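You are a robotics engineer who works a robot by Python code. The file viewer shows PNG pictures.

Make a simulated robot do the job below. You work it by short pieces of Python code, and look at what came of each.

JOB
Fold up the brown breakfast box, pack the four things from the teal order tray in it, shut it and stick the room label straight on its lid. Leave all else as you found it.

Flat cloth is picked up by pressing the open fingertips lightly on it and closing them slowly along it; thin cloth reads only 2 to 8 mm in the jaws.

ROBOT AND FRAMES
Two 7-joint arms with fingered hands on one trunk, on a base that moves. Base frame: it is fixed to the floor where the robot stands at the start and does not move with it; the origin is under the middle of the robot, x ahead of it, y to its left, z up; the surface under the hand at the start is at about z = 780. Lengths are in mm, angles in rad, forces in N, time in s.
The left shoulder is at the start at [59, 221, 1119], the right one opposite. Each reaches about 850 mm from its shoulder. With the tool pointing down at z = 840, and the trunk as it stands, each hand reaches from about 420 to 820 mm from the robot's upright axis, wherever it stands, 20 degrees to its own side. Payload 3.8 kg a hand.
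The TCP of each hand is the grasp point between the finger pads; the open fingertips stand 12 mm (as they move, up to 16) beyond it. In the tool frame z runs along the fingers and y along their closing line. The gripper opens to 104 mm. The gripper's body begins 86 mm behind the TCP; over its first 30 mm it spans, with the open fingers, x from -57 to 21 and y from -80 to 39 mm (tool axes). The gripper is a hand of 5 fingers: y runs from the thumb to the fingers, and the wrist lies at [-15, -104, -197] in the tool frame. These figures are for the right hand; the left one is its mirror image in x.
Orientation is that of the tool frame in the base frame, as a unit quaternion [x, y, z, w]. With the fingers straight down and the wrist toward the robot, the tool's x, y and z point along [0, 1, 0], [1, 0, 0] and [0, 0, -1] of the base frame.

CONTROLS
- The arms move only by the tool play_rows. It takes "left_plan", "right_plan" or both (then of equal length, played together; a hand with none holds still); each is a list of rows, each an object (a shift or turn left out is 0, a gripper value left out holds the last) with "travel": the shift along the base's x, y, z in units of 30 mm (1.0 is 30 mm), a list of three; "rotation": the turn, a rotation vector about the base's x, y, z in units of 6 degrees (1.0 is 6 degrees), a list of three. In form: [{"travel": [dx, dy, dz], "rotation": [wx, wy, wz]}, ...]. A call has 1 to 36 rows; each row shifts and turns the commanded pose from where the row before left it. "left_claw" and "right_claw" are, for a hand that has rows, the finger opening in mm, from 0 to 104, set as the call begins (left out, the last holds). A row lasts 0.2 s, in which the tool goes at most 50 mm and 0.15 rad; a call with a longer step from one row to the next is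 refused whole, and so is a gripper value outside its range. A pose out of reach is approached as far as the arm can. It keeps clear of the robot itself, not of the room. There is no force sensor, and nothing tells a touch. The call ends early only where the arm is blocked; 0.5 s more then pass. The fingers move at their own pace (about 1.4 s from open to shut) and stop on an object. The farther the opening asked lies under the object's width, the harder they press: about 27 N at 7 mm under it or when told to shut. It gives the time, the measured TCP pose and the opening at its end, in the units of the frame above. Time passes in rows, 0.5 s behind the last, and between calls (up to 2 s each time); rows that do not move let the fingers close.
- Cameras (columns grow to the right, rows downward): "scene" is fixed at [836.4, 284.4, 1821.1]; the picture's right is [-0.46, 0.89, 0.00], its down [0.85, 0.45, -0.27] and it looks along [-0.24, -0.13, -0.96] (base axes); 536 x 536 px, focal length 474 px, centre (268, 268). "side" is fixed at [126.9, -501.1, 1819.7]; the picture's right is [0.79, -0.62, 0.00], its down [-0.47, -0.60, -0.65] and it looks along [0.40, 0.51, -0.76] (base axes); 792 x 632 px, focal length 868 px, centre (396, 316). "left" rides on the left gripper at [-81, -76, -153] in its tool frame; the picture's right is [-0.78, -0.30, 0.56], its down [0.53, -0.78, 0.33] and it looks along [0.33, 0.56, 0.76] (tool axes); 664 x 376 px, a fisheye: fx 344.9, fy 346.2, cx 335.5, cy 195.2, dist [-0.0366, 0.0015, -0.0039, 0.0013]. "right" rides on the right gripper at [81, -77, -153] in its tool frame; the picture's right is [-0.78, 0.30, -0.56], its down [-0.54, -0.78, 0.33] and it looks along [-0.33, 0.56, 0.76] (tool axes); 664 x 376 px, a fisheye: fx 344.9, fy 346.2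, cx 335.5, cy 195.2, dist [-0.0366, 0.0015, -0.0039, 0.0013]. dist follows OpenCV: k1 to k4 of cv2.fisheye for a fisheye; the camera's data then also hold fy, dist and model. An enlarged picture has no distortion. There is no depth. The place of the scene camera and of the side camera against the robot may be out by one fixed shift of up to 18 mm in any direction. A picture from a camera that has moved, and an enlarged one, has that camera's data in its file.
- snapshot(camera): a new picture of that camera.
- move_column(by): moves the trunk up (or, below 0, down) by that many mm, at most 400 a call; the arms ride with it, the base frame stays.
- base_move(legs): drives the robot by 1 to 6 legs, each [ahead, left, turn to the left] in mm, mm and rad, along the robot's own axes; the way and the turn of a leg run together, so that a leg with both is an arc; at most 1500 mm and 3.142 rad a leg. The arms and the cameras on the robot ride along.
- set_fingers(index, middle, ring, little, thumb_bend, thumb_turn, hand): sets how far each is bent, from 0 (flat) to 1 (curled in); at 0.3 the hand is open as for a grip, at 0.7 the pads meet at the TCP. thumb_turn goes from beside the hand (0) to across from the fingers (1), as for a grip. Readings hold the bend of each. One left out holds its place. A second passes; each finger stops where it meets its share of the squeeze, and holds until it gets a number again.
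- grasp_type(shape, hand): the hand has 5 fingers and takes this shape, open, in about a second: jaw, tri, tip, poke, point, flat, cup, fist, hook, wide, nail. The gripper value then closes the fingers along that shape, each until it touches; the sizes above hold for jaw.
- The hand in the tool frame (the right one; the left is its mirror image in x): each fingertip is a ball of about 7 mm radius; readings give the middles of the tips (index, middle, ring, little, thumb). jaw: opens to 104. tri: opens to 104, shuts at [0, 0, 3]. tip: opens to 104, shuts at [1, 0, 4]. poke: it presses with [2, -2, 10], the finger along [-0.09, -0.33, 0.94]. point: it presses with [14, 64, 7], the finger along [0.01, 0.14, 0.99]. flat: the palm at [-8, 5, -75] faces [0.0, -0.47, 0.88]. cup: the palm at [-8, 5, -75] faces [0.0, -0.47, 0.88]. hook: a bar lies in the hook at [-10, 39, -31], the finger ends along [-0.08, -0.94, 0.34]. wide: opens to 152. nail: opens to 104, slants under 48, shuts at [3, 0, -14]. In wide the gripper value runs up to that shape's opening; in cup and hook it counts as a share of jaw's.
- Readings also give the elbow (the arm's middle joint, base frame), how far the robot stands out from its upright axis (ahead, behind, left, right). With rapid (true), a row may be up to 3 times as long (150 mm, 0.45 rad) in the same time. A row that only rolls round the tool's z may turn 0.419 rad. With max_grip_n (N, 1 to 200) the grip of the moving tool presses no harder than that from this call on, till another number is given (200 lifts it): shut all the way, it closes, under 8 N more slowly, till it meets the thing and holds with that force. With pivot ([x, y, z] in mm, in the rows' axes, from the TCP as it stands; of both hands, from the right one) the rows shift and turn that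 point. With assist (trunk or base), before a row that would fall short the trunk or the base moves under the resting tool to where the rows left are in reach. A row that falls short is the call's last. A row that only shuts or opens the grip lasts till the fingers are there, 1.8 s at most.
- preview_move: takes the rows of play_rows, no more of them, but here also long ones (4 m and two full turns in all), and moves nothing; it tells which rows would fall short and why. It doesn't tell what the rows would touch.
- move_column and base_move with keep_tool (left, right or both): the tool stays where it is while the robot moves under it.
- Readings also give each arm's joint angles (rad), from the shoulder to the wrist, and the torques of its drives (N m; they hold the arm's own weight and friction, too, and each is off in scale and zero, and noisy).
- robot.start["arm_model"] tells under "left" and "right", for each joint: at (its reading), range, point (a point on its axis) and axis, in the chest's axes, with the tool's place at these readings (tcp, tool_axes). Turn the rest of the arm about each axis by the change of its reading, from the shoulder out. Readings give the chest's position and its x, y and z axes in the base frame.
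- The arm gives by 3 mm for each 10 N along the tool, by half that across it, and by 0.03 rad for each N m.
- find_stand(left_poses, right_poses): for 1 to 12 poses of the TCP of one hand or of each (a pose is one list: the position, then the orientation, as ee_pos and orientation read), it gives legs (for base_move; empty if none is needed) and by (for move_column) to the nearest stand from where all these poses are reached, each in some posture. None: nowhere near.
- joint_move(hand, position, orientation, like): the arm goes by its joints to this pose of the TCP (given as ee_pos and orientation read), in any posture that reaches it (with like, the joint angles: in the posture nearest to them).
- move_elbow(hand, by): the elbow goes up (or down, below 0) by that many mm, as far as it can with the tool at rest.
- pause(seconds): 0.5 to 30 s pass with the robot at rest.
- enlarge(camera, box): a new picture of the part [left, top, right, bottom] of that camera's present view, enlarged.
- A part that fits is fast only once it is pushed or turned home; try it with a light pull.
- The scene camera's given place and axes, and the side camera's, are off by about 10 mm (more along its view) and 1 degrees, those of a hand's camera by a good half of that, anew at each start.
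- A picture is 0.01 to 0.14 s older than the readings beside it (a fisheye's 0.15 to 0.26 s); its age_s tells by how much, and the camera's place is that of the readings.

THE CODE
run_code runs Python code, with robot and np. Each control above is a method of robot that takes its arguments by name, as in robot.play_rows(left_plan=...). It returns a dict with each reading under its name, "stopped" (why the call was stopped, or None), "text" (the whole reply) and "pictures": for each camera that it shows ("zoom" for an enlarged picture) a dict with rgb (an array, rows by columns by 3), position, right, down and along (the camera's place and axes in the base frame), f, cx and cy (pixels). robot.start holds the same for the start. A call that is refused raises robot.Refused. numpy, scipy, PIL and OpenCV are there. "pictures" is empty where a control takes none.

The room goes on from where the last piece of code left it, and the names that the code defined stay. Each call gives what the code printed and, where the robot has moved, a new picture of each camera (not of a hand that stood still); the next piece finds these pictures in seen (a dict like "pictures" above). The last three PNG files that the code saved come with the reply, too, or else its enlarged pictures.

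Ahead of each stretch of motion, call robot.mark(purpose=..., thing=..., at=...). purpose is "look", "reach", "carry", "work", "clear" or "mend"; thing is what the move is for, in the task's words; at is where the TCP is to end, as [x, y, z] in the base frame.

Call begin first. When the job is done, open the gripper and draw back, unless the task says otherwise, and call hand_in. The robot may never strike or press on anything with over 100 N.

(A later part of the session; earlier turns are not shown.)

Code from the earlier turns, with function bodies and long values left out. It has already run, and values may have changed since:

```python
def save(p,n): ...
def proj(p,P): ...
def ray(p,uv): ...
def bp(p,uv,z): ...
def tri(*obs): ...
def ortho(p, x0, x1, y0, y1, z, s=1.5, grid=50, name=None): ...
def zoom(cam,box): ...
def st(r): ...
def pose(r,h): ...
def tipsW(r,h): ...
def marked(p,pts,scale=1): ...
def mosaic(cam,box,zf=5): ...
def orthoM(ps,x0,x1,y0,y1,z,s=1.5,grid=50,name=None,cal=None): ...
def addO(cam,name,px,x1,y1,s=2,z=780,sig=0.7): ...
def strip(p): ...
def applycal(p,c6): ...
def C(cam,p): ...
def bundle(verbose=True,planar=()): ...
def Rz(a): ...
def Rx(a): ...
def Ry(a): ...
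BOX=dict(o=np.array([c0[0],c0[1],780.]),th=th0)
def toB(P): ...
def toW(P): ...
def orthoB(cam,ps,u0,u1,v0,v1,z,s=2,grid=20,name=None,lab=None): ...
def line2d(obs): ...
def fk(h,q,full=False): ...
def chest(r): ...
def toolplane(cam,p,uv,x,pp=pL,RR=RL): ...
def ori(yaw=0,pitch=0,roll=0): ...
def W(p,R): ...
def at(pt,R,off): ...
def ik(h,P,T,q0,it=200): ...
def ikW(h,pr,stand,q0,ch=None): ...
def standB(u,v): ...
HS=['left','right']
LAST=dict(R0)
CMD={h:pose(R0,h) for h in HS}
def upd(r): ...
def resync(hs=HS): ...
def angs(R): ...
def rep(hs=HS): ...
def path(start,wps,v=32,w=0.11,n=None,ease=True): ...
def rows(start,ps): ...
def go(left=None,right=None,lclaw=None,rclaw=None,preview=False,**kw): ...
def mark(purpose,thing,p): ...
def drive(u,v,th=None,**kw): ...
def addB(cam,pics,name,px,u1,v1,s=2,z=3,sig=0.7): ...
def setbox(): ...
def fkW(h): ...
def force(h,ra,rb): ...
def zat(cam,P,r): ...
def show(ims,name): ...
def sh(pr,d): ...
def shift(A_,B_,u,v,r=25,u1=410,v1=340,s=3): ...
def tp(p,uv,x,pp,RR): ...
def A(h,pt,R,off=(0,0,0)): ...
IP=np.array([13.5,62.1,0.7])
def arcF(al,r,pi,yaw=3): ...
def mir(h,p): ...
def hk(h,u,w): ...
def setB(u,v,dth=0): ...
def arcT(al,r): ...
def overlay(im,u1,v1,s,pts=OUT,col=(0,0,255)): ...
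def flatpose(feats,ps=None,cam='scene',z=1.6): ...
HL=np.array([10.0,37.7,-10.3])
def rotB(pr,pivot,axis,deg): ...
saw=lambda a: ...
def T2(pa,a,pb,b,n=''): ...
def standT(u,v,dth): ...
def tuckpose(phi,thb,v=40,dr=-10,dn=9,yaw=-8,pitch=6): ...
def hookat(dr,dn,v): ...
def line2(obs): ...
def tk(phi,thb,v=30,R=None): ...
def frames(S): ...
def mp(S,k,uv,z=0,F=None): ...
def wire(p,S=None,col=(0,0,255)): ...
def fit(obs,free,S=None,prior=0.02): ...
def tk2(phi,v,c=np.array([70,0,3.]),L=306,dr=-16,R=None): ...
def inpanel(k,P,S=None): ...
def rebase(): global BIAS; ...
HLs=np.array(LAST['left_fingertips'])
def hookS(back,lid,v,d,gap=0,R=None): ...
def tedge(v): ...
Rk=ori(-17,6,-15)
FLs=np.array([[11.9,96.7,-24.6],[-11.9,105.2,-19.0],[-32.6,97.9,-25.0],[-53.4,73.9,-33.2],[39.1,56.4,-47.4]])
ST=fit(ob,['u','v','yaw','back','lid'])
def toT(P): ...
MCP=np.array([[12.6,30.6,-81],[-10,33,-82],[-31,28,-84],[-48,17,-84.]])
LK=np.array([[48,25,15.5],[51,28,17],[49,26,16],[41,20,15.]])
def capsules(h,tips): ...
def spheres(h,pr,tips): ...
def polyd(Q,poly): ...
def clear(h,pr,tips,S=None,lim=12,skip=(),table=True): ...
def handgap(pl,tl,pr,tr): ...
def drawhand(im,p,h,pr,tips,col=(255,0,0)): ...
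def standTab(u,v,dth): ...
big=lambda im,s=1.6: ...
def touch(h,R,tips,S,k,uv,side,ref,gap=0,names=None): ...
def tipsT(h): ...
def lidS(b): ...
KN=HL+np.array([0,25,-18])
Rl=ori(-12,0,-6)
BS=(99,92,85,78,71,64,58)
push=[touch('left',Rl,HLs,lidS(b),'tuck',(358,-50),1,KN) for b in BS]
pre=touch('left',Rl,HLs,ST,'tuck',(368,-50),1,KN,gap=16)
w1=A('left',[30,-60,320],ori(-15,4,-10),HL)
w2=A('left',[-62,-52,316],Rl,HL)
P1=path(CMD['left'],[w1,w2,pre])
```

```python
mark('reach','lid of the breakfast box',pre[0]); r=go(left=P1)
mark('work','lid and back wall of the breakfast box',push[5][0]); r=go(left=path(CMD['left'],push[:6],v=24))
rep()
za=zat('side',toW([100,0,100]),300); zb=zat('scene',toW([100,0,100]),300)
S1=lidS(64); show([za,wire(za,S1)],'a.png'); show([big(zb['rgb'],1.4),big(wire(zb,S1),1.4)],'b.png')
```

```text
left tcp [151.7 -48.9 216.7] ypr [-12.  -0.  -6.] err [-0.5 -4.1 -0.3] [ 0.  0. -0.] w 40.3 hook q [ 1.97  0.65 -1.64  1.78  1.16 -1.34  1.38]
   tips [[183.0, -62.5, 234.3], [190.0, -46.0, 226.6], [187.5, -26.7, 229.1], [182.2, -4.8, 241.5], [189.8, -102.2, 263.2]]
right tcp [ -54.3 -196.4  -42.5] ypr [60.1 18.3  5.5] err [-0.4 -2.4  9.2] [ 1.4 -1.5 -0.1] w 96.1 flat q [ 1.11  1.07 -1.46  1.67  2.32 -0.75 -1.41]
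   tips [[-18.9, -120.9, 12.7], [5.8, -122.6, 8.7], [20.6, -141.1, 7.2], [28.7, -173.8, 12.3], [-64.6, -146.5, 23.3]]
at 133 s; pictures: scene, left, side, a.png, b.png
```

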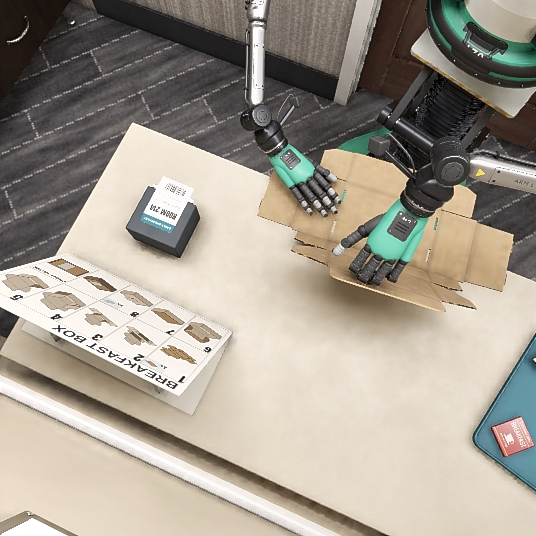

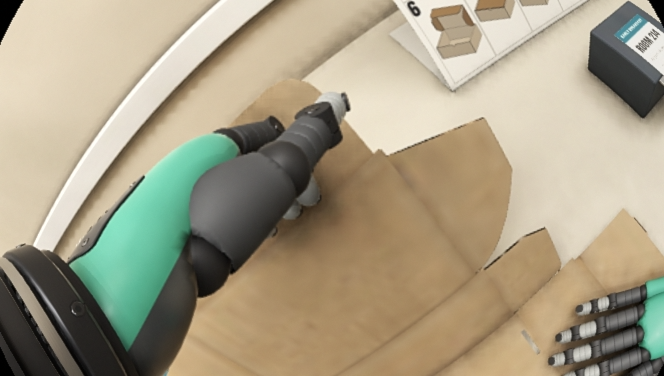

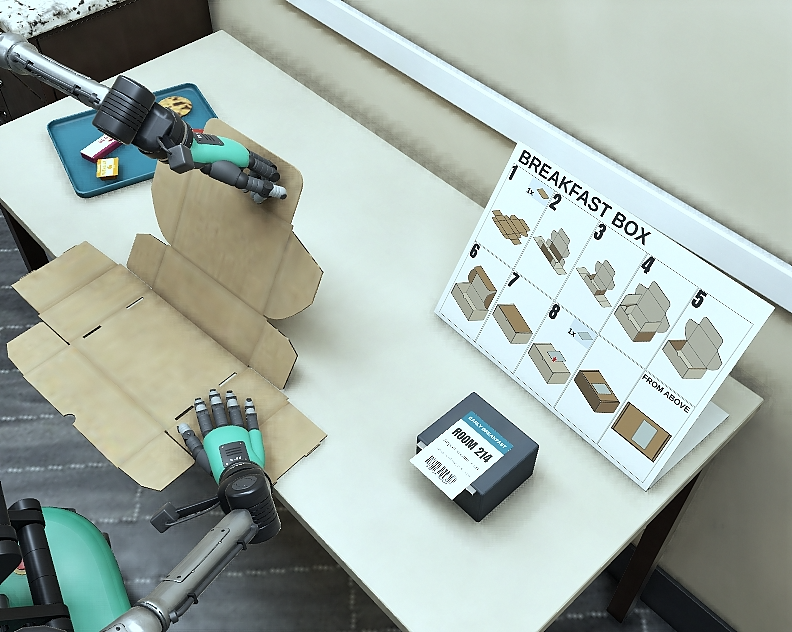

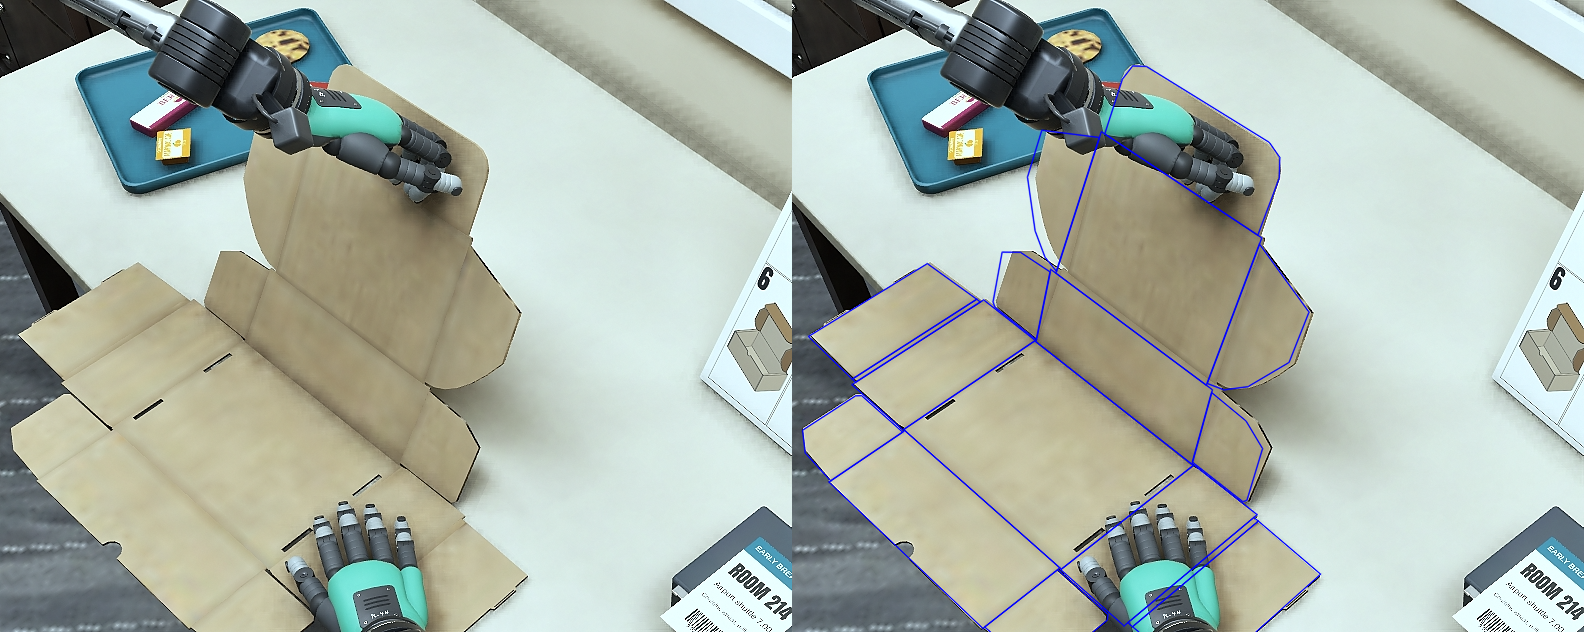

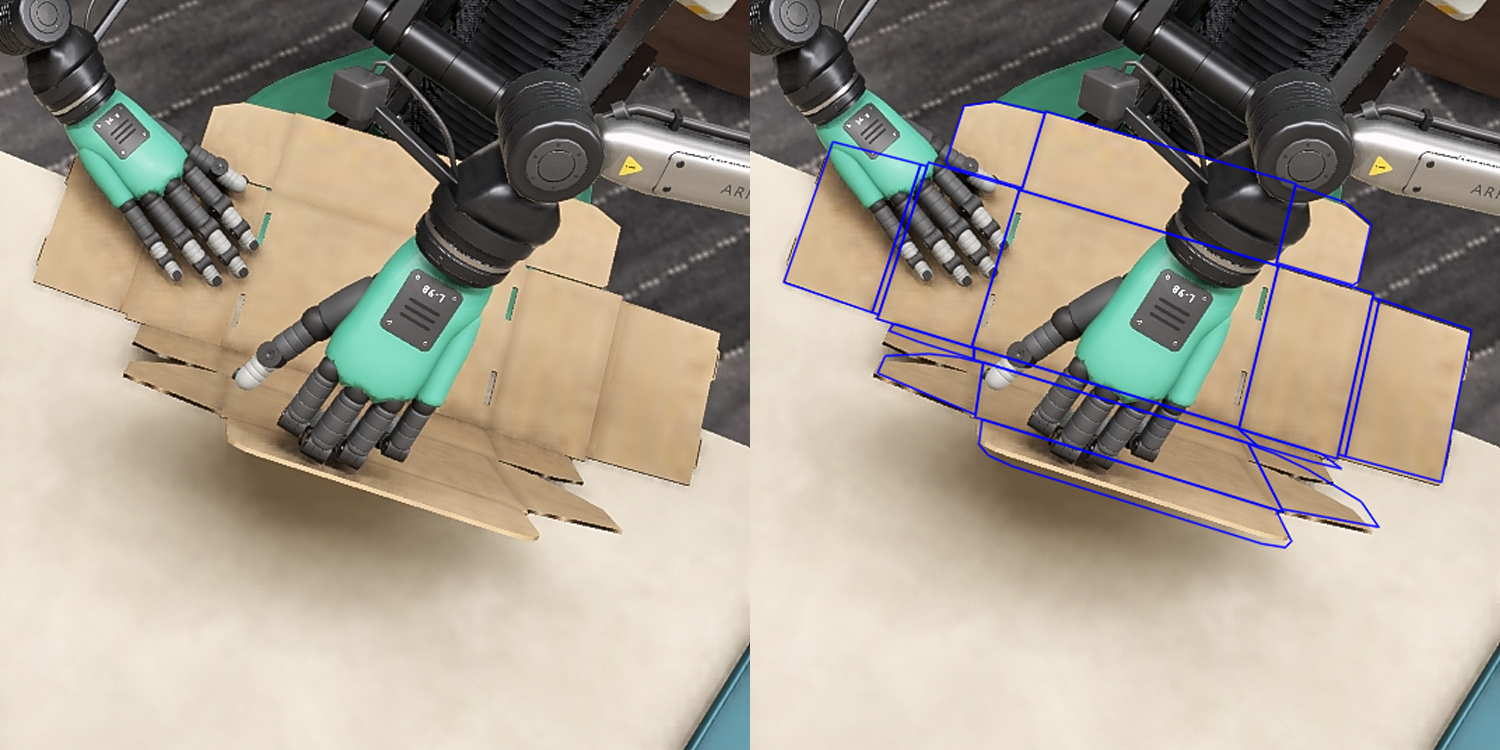

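```python
obs=[(za,(221,251),'ebL',(142,188)),(za,(242,251),'ebL',(155.5,162)),(za,(479,448),'ebR',(142,-188)),(za,(472,427),'ebR',(155.5,-162)),(za,(521,313),'dustR',(278,-182)),(za,(504,360),'dustR',(228,-182)),(za,(473,238),'lid',(311,-108)),
(zb,(622/1.4,532/1.4),'dustL',(278,182)),(zb,(124/1.4,375/1.4),'dustR',(278,-182)),(zb,(583/1.4,484/1.4),'ebL',(142,188)),(zb,(133/1.4,343/1.4),'ebR',(142,-188))]
S1=fit(obs,['back','lid'],lidS(60))
mark('clear','lid of the breakfast box',push[1][0])
r=go(left=path(CMD['left'],[push[4],push[3],push[2]],v=26))
za=zat('side',toW([60,0,120]),300); zb=zat('scene',toW([60,0,120]),300)
S1=dict(ST,back=78,lid=11); show([za,wire(za,S1)],'a.png'); show([big(zb['rgb'],1.4),big(wire(zb,S1),1.4)],'b.png')
```

```text
{'back': 51.5, 'lid': 11.1} err [0.2 0.5 2.4 9.9 1.4 0.7 2.3 1.9 3.  0.5 2.6]
at 135 s; pictures: scene, left, side, a.png, b.png
```

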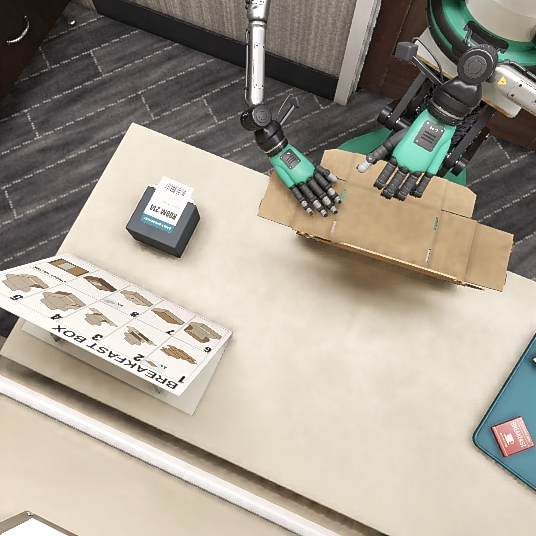

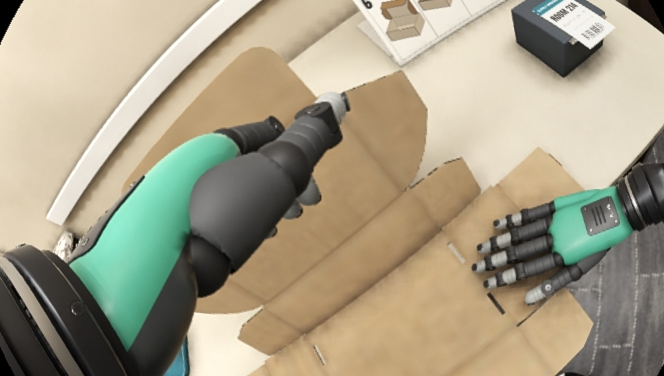

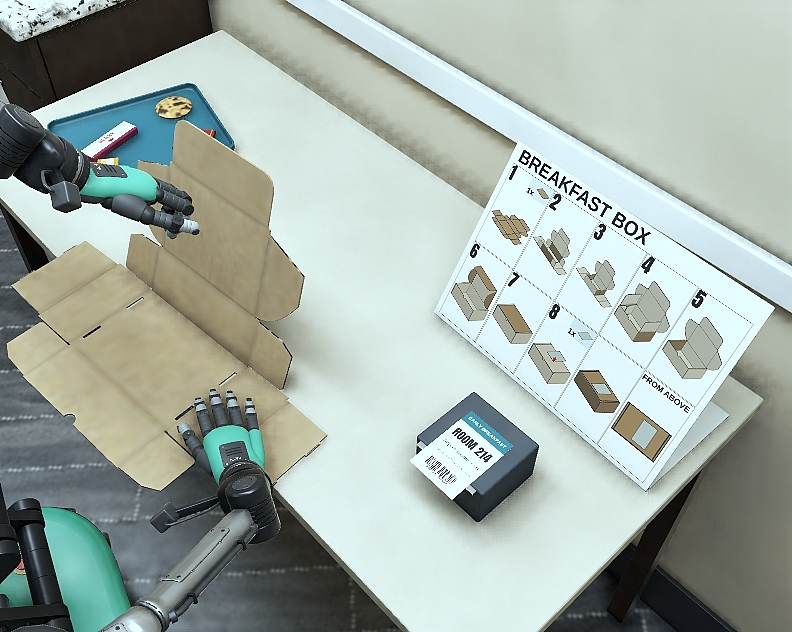

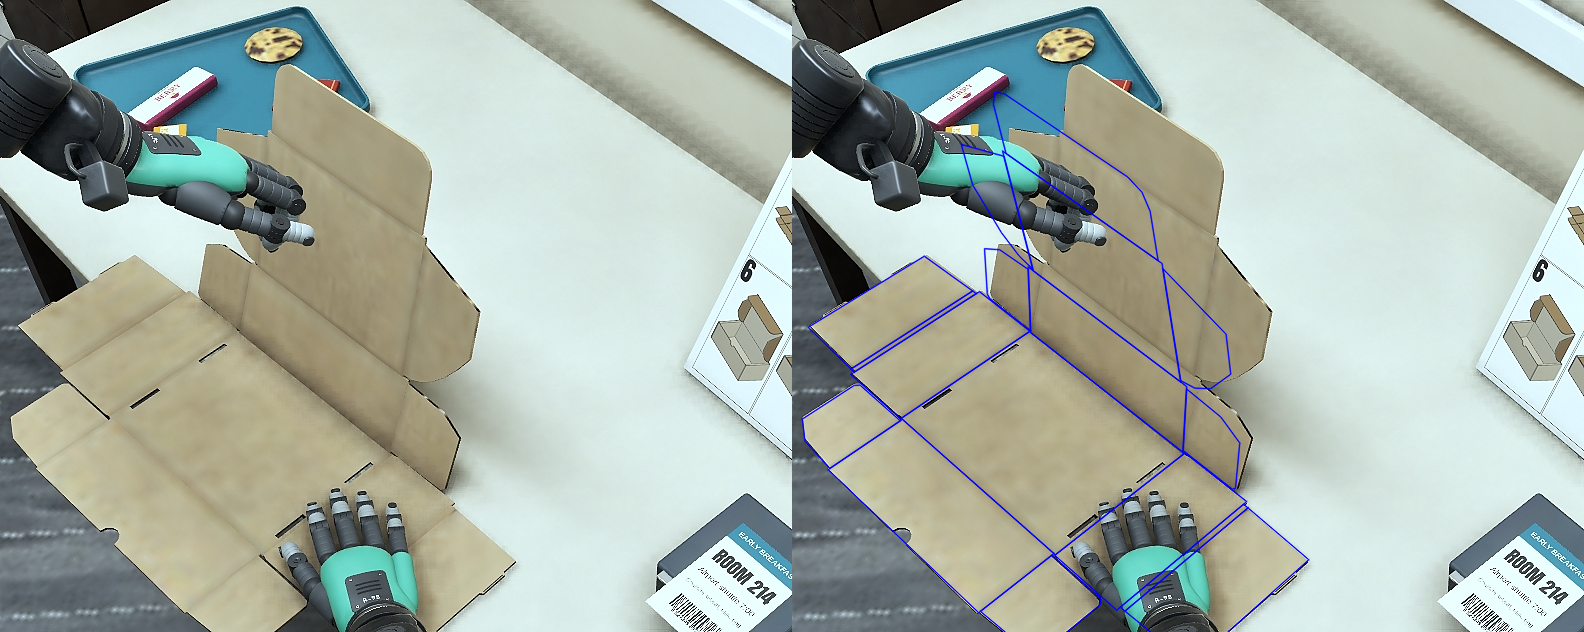

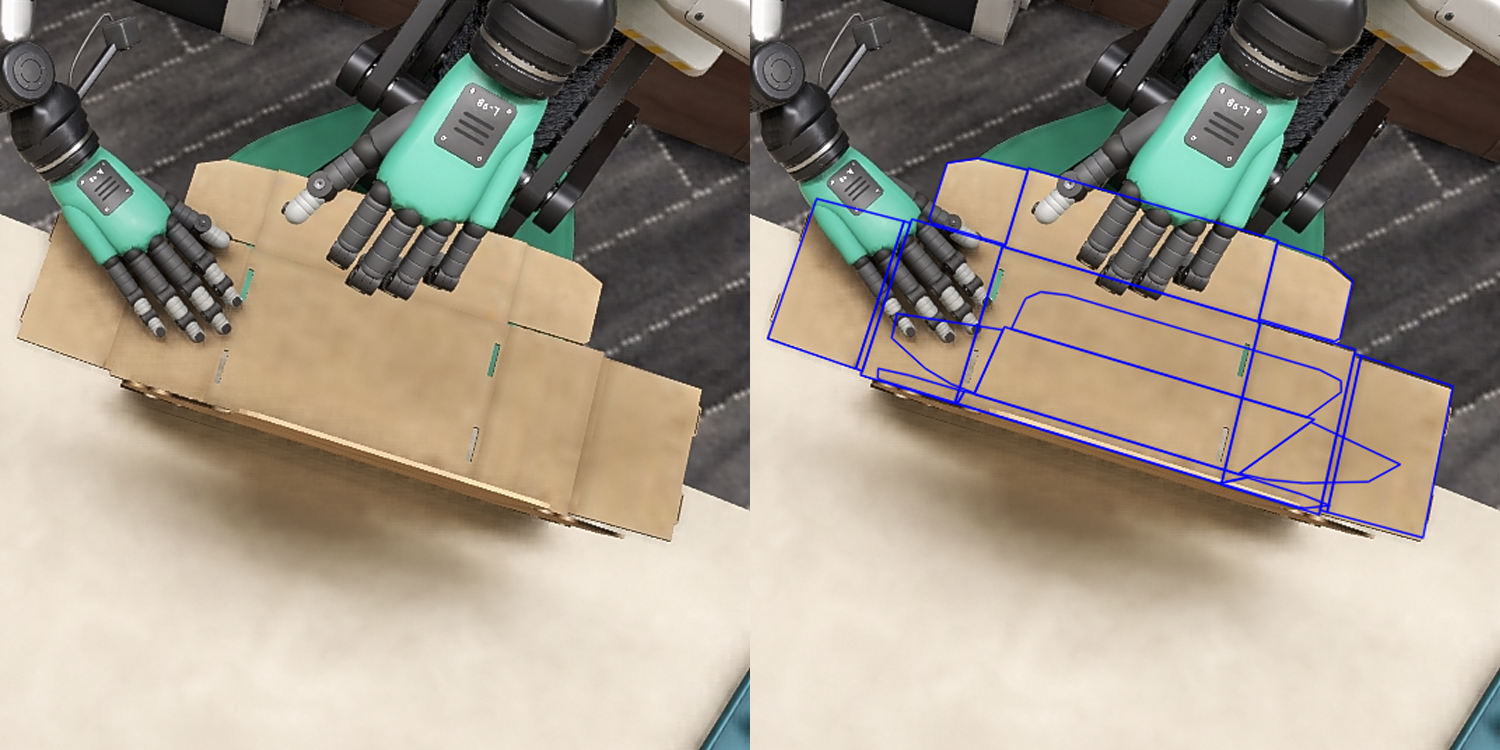

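```python
obs=[(za,(206,245),'ebL',(142,188)),(za,(461,438),'ebR',(142,-188)),(za,(480,312),'dustR',(278,-182)),(za,(472,358),'dustR',(228,-182)),(za,(426,238),'lid',(311,-108)),(za,(218,128),'dustL',(278,182)),
(zb,(624/1.4,536/1.4),'dustL',(278,182)),(zb,(121/1.4,384/1.4),'ebR',(142,-188))]
ST.update(fit(obs,['back','lid'],dict(ST,back=60,lid=12)))
print(angs(Rz(BOX['th'])@Rk))
def lidF(b): return float(np.interp(b,[60,100,125],[ST['lid'],19,22]))
def Rof(b): return ori(np.interp(b,[60,124],[-15,-10]),np.interp(b,[60,100,124],[22,4,-8]),np.interp(b,[60,124],[-14,-12]))
BS=[61,70,80,90,100,108,116,124]
pull=[hookS(b,lidF(b),-70,np.interp(b,[60,124],[20,30]),R=Rof(b)) for b in BS]
for p,b in zip(pull,BS): print(b,toB(p[0]).round(0),clear('left',p,HLs,dict(ST,back=b,lid=lidF(b)),lim=6),handgap(p,HLs,pose(LAST,'right'),FLs))
pre=hookS(ST['back'],ST['lid'],-70,16,gap=10,R=Rof(60))
w1=A('left',[150,-62,312],ori(-14,14,-10),HL); w2=A('left',[212,-70,312],Rof(60),HL)
P1=path(CMD['left'],[w1,w2,pre])
for p in P1: print(toB(p[0]).round(0),clear('left',p,HLs,lim=16))
_=go(left=P1+path(pre,pull,v=24),preview=True)
```

```text
{'back': 63.7, 'lid': 8.9} err [1.  1.8 1.8 1.4 0.7 1.3 2.4 2.2]
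[-17.   6. -15.]
61 [175. -72. 241.] {'tuck:i3': 0, 'tuck:l1': 2, 'tuck:l3': 2} (304, 't1', 'r2')
70 [121. -71. 261.] {'tuck:l3': 0, 'tuck:i3': 0} (295, 'm3', 'r3')
80 [ 60. -71. 272.] {'tuck:l3': 0, 'tuck:i3': 1} (278, 'm3', 'i1')
90 [ -3. -70. 270.] {'tuck:l3': 0, 'tuck:i3': 2, 'tuck:r3': 4} (251, 'm3', 'i1')
100 [-63. -70. 254.] {'tuck:l3': 0, 'tuck:r3': 1, 'tuck:i3': 2, 'tuck:m3': 3} (225, 'm3', 'i1')
108 [-103.  -70.  236.] {'tuck:r3': 0, 'tuck:l3': 2, 'tuck:m3': 2, 'tuck:i3': 3} (207, 'm3', 'i1')
116 [-138.  -69.  213.] {'tuck:r3': 0, 'tuck:m3': 1, 'tuck:l3': 5, 'tuck:i3': 5} (190, 'm2', 'i1')
124 [-168.  -69.  185.] {'tuck:m3': 0, 'tuck:r3': 1} (171, 'm2', 't3')
[ 14. -46. 258.] {}
[ 33. -49. 270.] {}
[ 58. -53. 283.] {}
[ 84. -57. 291.] {}
[111. -61. 295.] {}
[144. -67. 294.] {'tuck:r3': 12, 'tuck:m3': 12}
[174. -71. 292.] {}
[177. -72. 282.] {'tuck:l3': 13}
[175. -72. 257.] {'tuck:i3': 9, 'tuck:l3': 10}
[174. -72. 247.] {'tuck:l1': 9, 'tuck:i3': 10, 'tuck:l3': 12, 'tuck:palm': 13, 'tuck:t2': 16}
every row is in reach
left fingertips at the last pose, as now bent (base frame): [[258.0, 235.0, 978.0], [262.0, 252.0, 969.0], [257.0, 270.0, 971.0], [249.0, 292.0, 982.0], [277.0, 200.0, 1009.0]]
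at 135 s; pictures: scene, side
```

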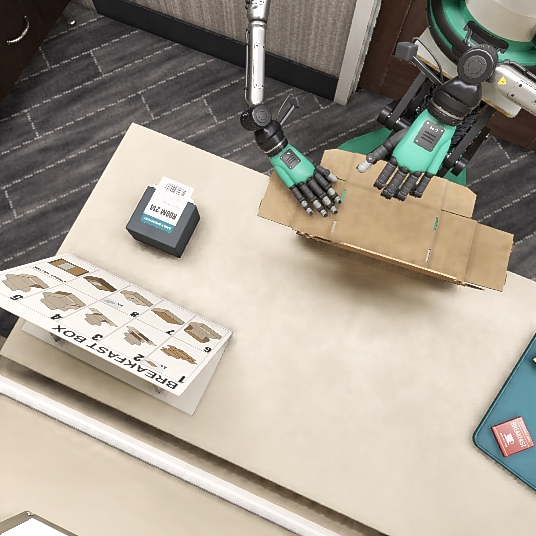

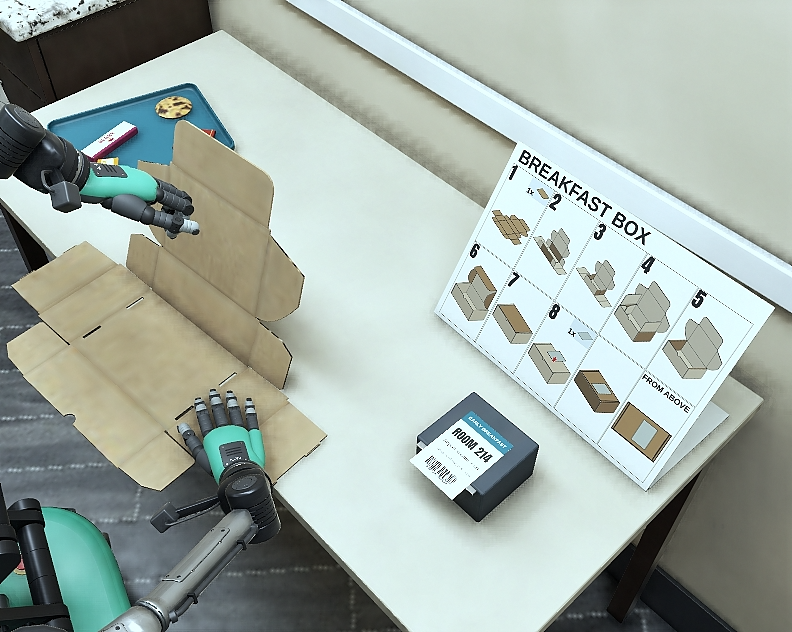

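```python
mark('reach','lid of the breakfast box',pre[0]); r=go(left=P1)
mark('work','back wall of the breakfast box',pull[-1][0]); r=go(left=path(CMD['left'],pull[1:5],v=28))
rep()
za=zat('side',toW([20,0,120]),300); zb=zat('scene',toW([20,0,120]),300)
S1=dict(ST,back=100,lid=19); show([za,wire(za,S1)],'a.png'); show([big(zb['rgb'],1.4),big(wire(zb,S1),1.4)],'b.png')
```

```text
left tcp [-63.4 -74.  252.9] ypr [-11.8   4.1 -12.4] err [-0.3 -4.1 -1.3] [ 0.3 -0.2  0.1] w 40.3 hook q [ 2.11  0.48 -1.5   2.29  1.24 -1.66  2.04]
   tips [[-32.9, -84.8, 273.5], [-25.7, -69.2, 264.1], [-28.6, -49.8, 264.1], [-34.7, -26.6, 273.4], [-27.0, -120.5, 307.5]]
right tcp [ -54.3 -194.8  -42.5] ypr [60.  18.4  5.7] err [-0.4 -0.7  9.2] [ 1.5 -1.4 -0.2] w 96.1 flat q [ 1.13  1.08 -1.46  1.69  2.31 -0.75 -1.39]
   tips [[-18.7, -119.5, 12.9], [6.4, -120.2, 9.1], [21.1, -140.4, 7.5], [28.8, -172.4, 12.2], [-64.5, -145.0, 23.5]]
at 141 s; pictures: scene, left, side, a.png, b.png
```

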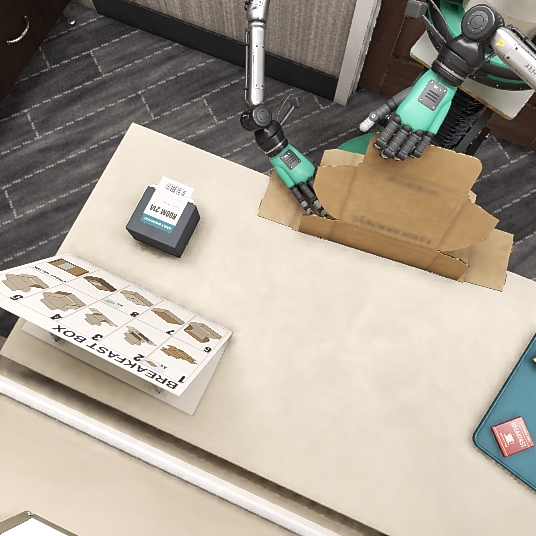

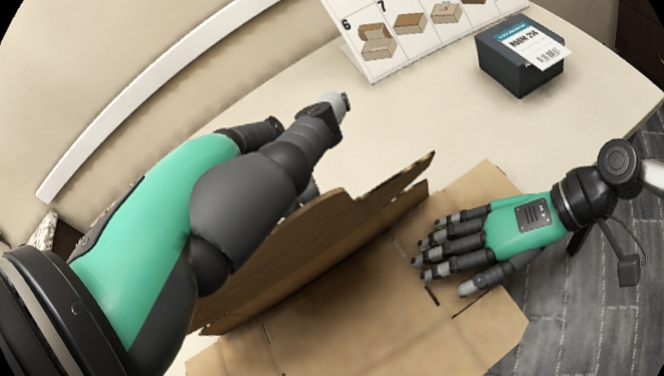

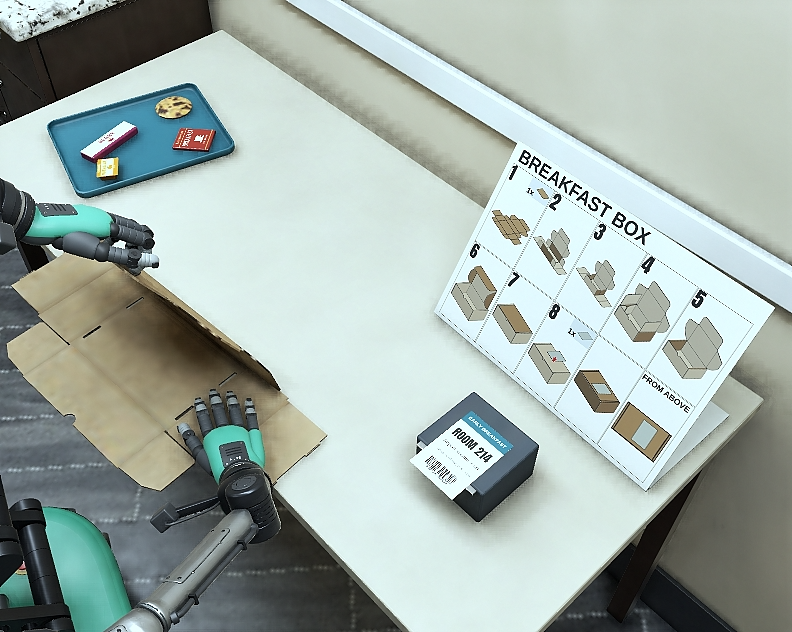

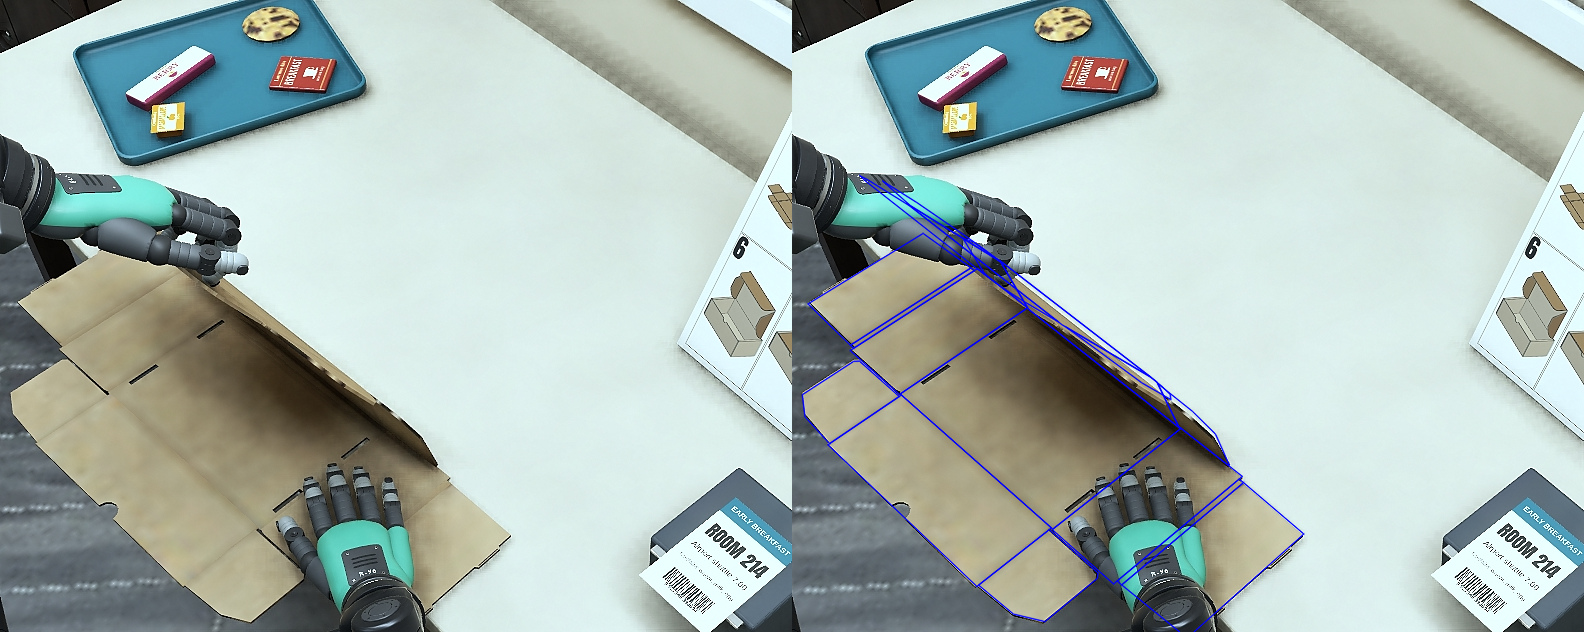

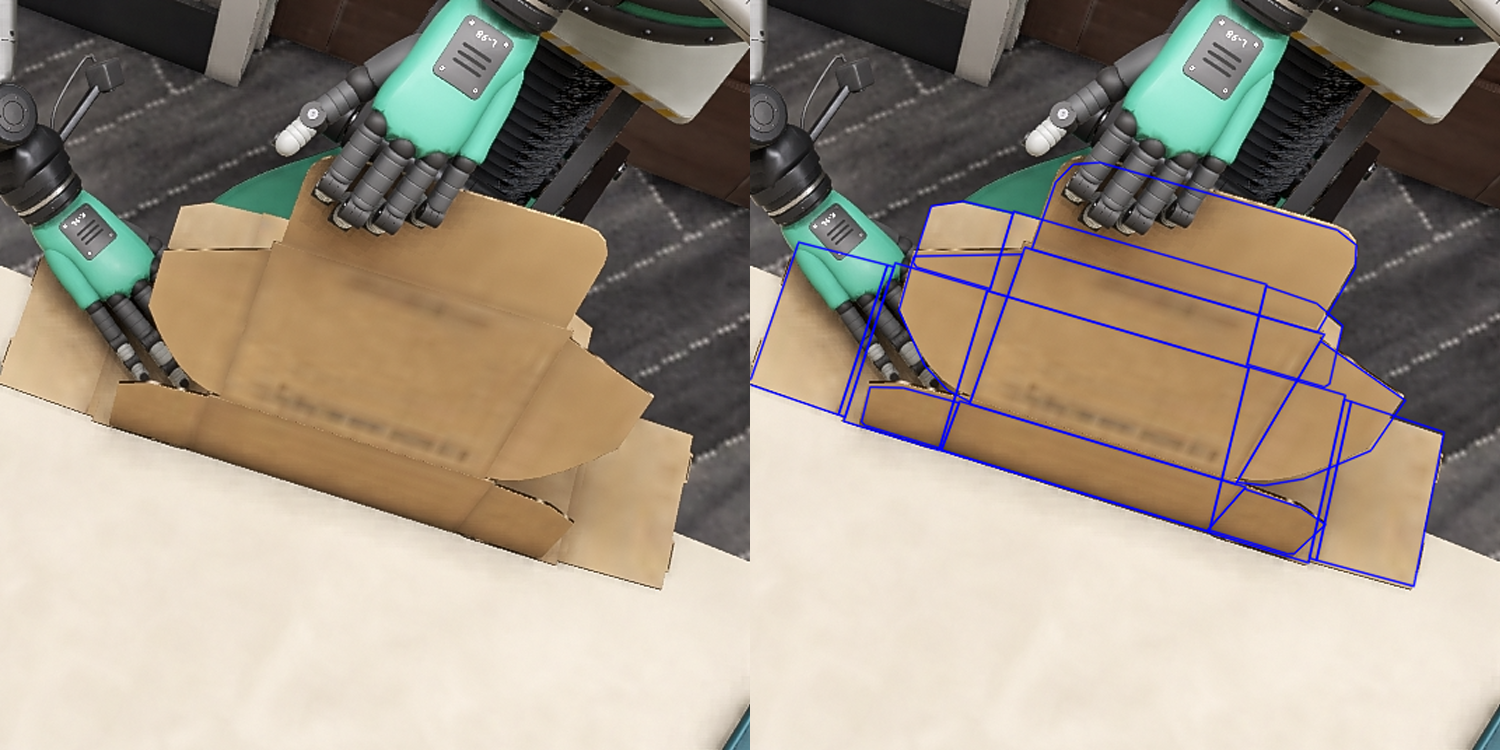

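```python
s=1.4
obs=[(zb,(654/s,396/s),'dustL',(278,182)),(zb,(619/s,448/s),'dustL',(228,182)),(zb,(573/s,520/s),'ebL',(142,188)),(zb,(119/s,381/s),'ebR',(142,-188)),(zb,(163/s,251/s),'dustR',(278,-182)),(zb,(274/s,241/s),'lid',(311,-108)),(zb,(573/s,331/s),'lid',(311,108)),(zb,(489/s,480/s),'lid',(161,108)),(zb,(221/s,395/s),'lid',(161,-108))]
S1=fit(obs,['back','lid'],dict(ST,back=100,lid=19))
```

```text
{'back': 103.5, 'lid': 14.6} err [0.9 2.4 1.7 1.8 1.3 1.8 1.2 2.8 2.6]
at 141 s; pictures: none, as the robot has not moved
```

```python
end=hookS(124,16.5,-70,30,R=Rof(122))
mark('work','back wall of the breakfast box',end[0]); r=go(left=path(CMD['left'],[pull[5],pull[6],end],v=24))
zc=zat('scene',toW([0,0,100]),300)
rel=hookS(74,11,-70,14,gap=4,R=Rof(80))
mark('clear','lid of the breakfast box',rel[0]); r=go(left=path(CMD['left'],[pull[6],pull[5],pull[4],pull[3],pull[2],rel],v=34))
za=zat('side',toW([40,0,120]),300); zb=zat('scene',toW([40,0,120]),300)
S1=dict(ST,back=84,lid=11); show([za,wire(za,S1)],'a.png'); show([big(zb['rgb'],1.4),big(wire(zb,S1),1.4)],'b.png'); show([big(zc['rgb'],1.4),big(wire(zc,dict(ST,back=124,lid=16.5)),1.4)],'c.png')
```

```text
at 145 s; pictures: scene, left, side, a.png, b.png, c.png
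```

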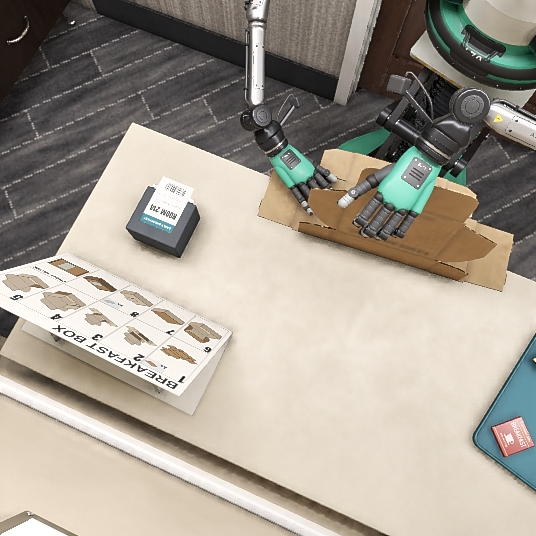

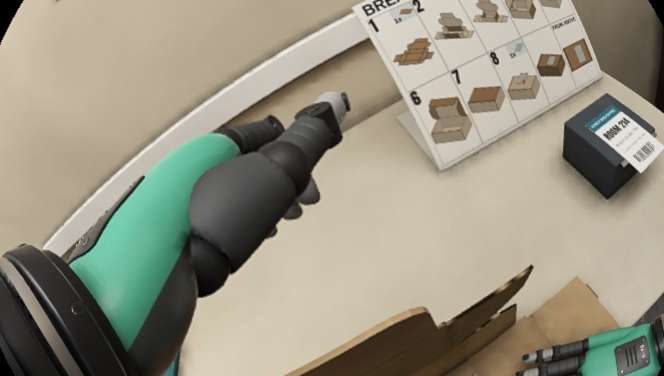

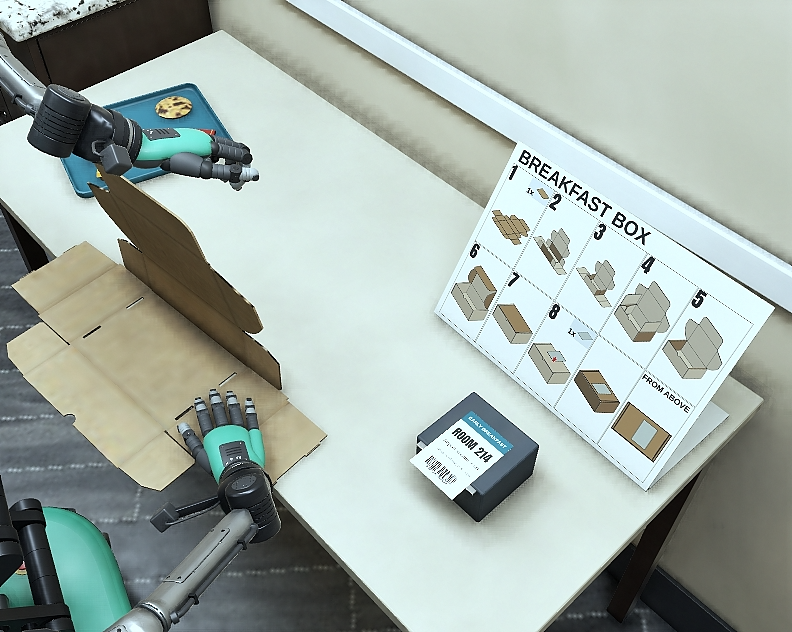

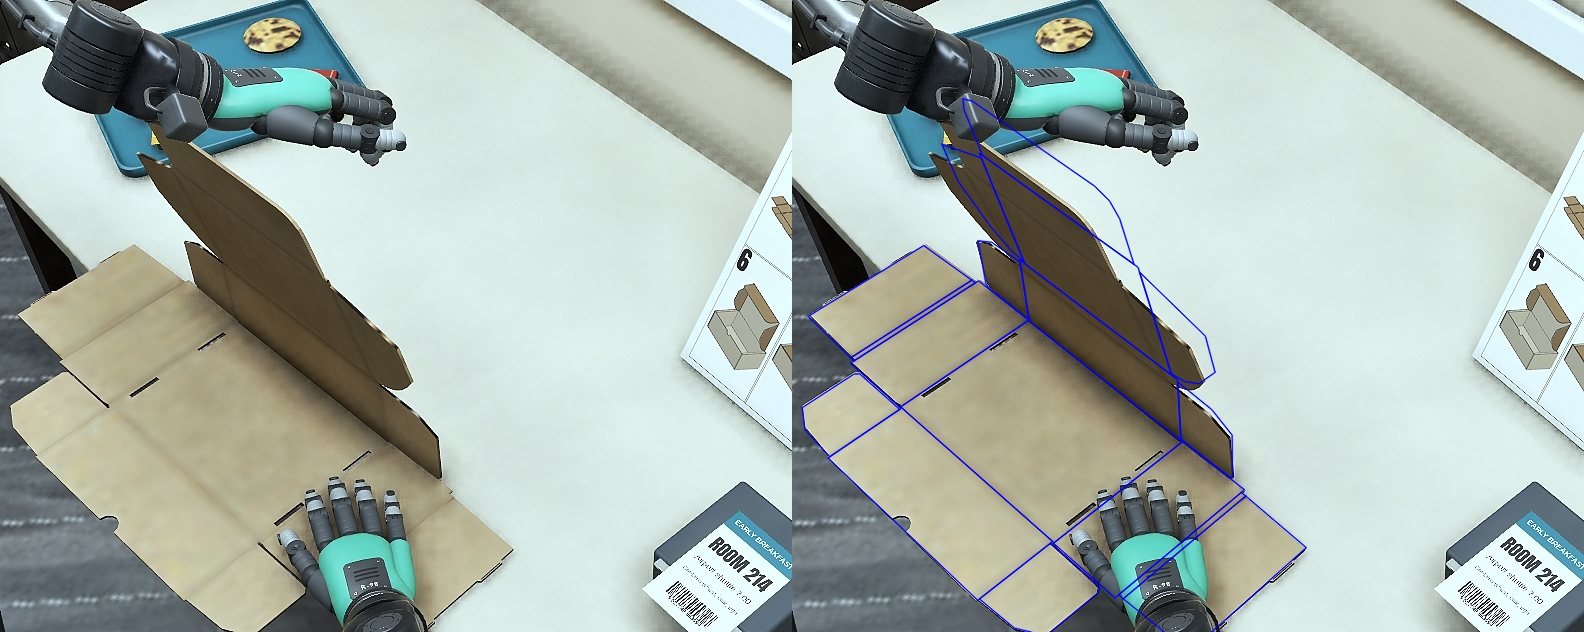

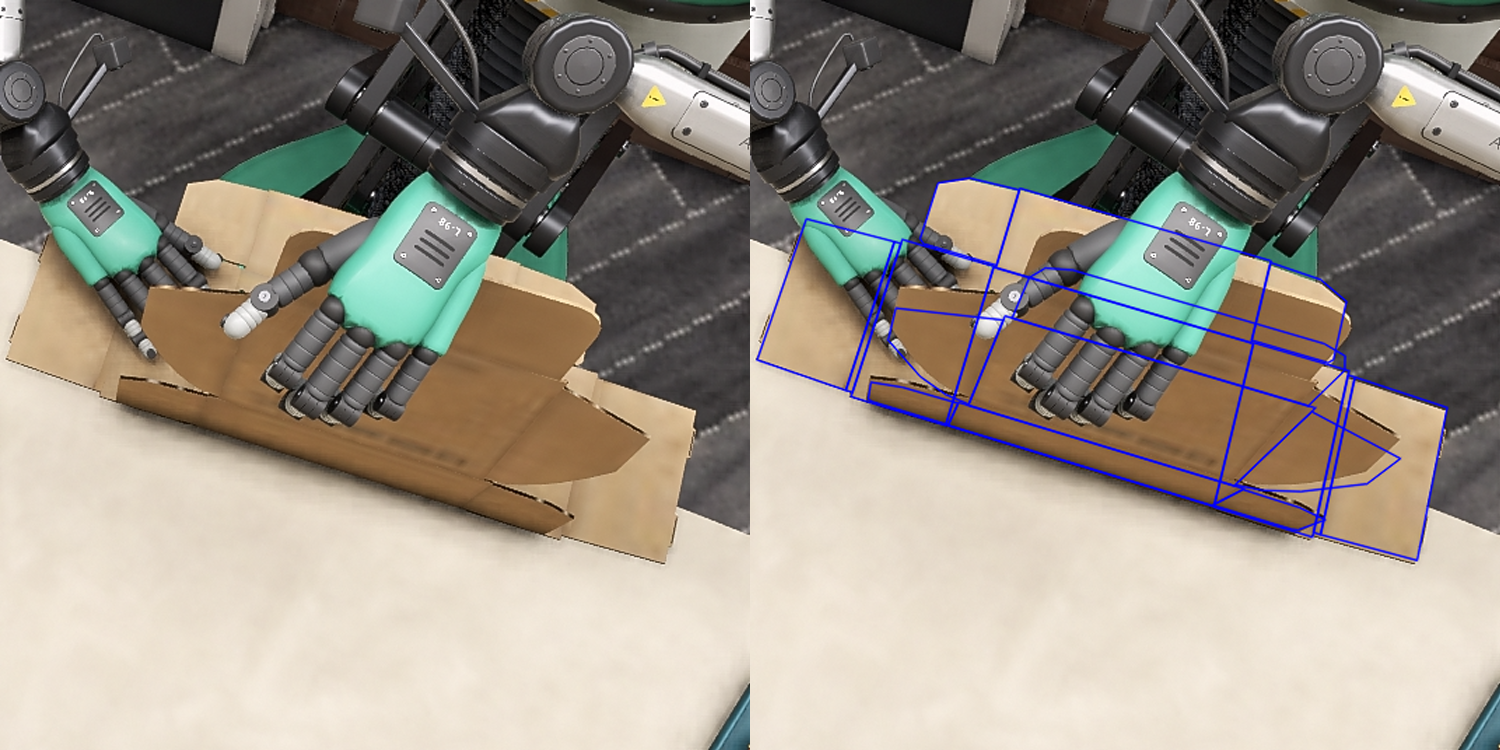

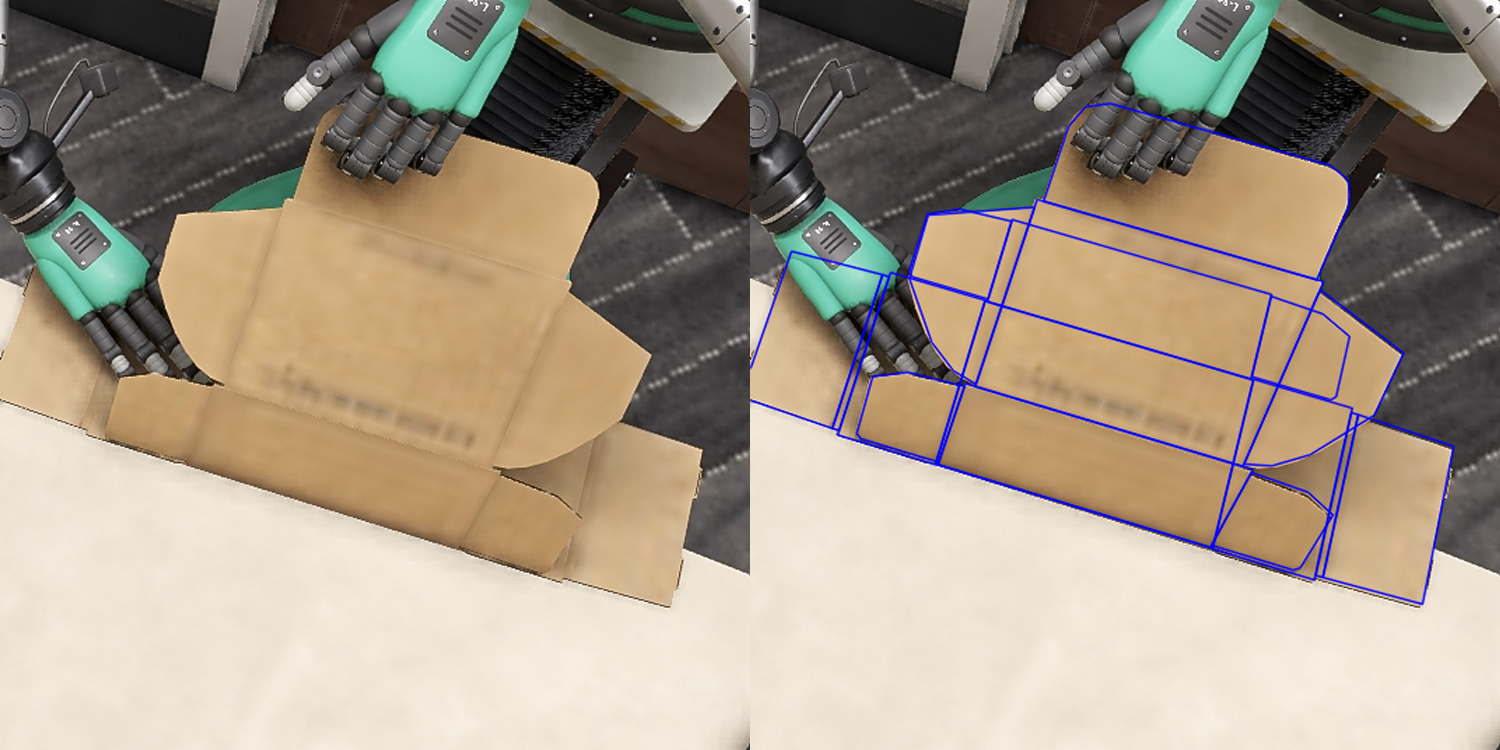

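```python
s=1.4
obs=[(zb,(649/s,438/s),'dustL',(278,182)),(zb,(573/s,517/s),'ebL',(142,188)),(zb,(119/s,377/s),'ebR',(142,-188)),(zb,(150/s,286/s),'dustR',(278,-182)),(zb,(567/s,380/s),'lid',(311,108)),(zb,(487/s,482/s),'lid',(161,108)),
(za,(186,242),'ebL',(142,188)),(za,(438,436),'ebR',(142,-188)),(za,(139,153),'dustL',(278,182)),(za,(400,350),'dustR',(278,-182))]
ST.update(fit(obs,['back','lid'],dict(ST,back=86,lid=13)))
rep()
```

```text
{'back': 85.7, 'lid': 16.2} err [2.5 1.5 2.5 1.9 1.9 2.  2.2 0.3 3.4 2. ]
left tcp [106.8 -75.3 276.2] ypr [-13.5  13.  -13.2] err [ 1.  -4.5  0.4] [ 0.1  0.  -0. ] w 39.9 hook q [ 2.06  0.66 -1.59  2.01  1.   -1.4   1.66]
   tips [[133.6, -83.8, 301.1], [142.5, -69.7, 292.4], [139.6, -50.3, 291.1], [132.2, -26.8, 298.4], [135.2, -119.0, 337.5]]
right tcp [ -54.1 -194.7  -42.3] ypr [60.  18.4  5.7] err [-0.2 -0.7  9.4] [ 1.5 -1.4 -0.2] w 96.1 flat q [ 1.13  1.08 -1.46  1.69  2.31 -0.74 -1.39]
   tips [[-18.5, -119.4, 13.1], [6.9, -120.9, 8.6], [21.4, -140.6, 8.2], [29.0, -172.4, 12.4], [-64.2, -145.0, 23.7]]
at 145 s; pictures: none, as the robot has not moved
```

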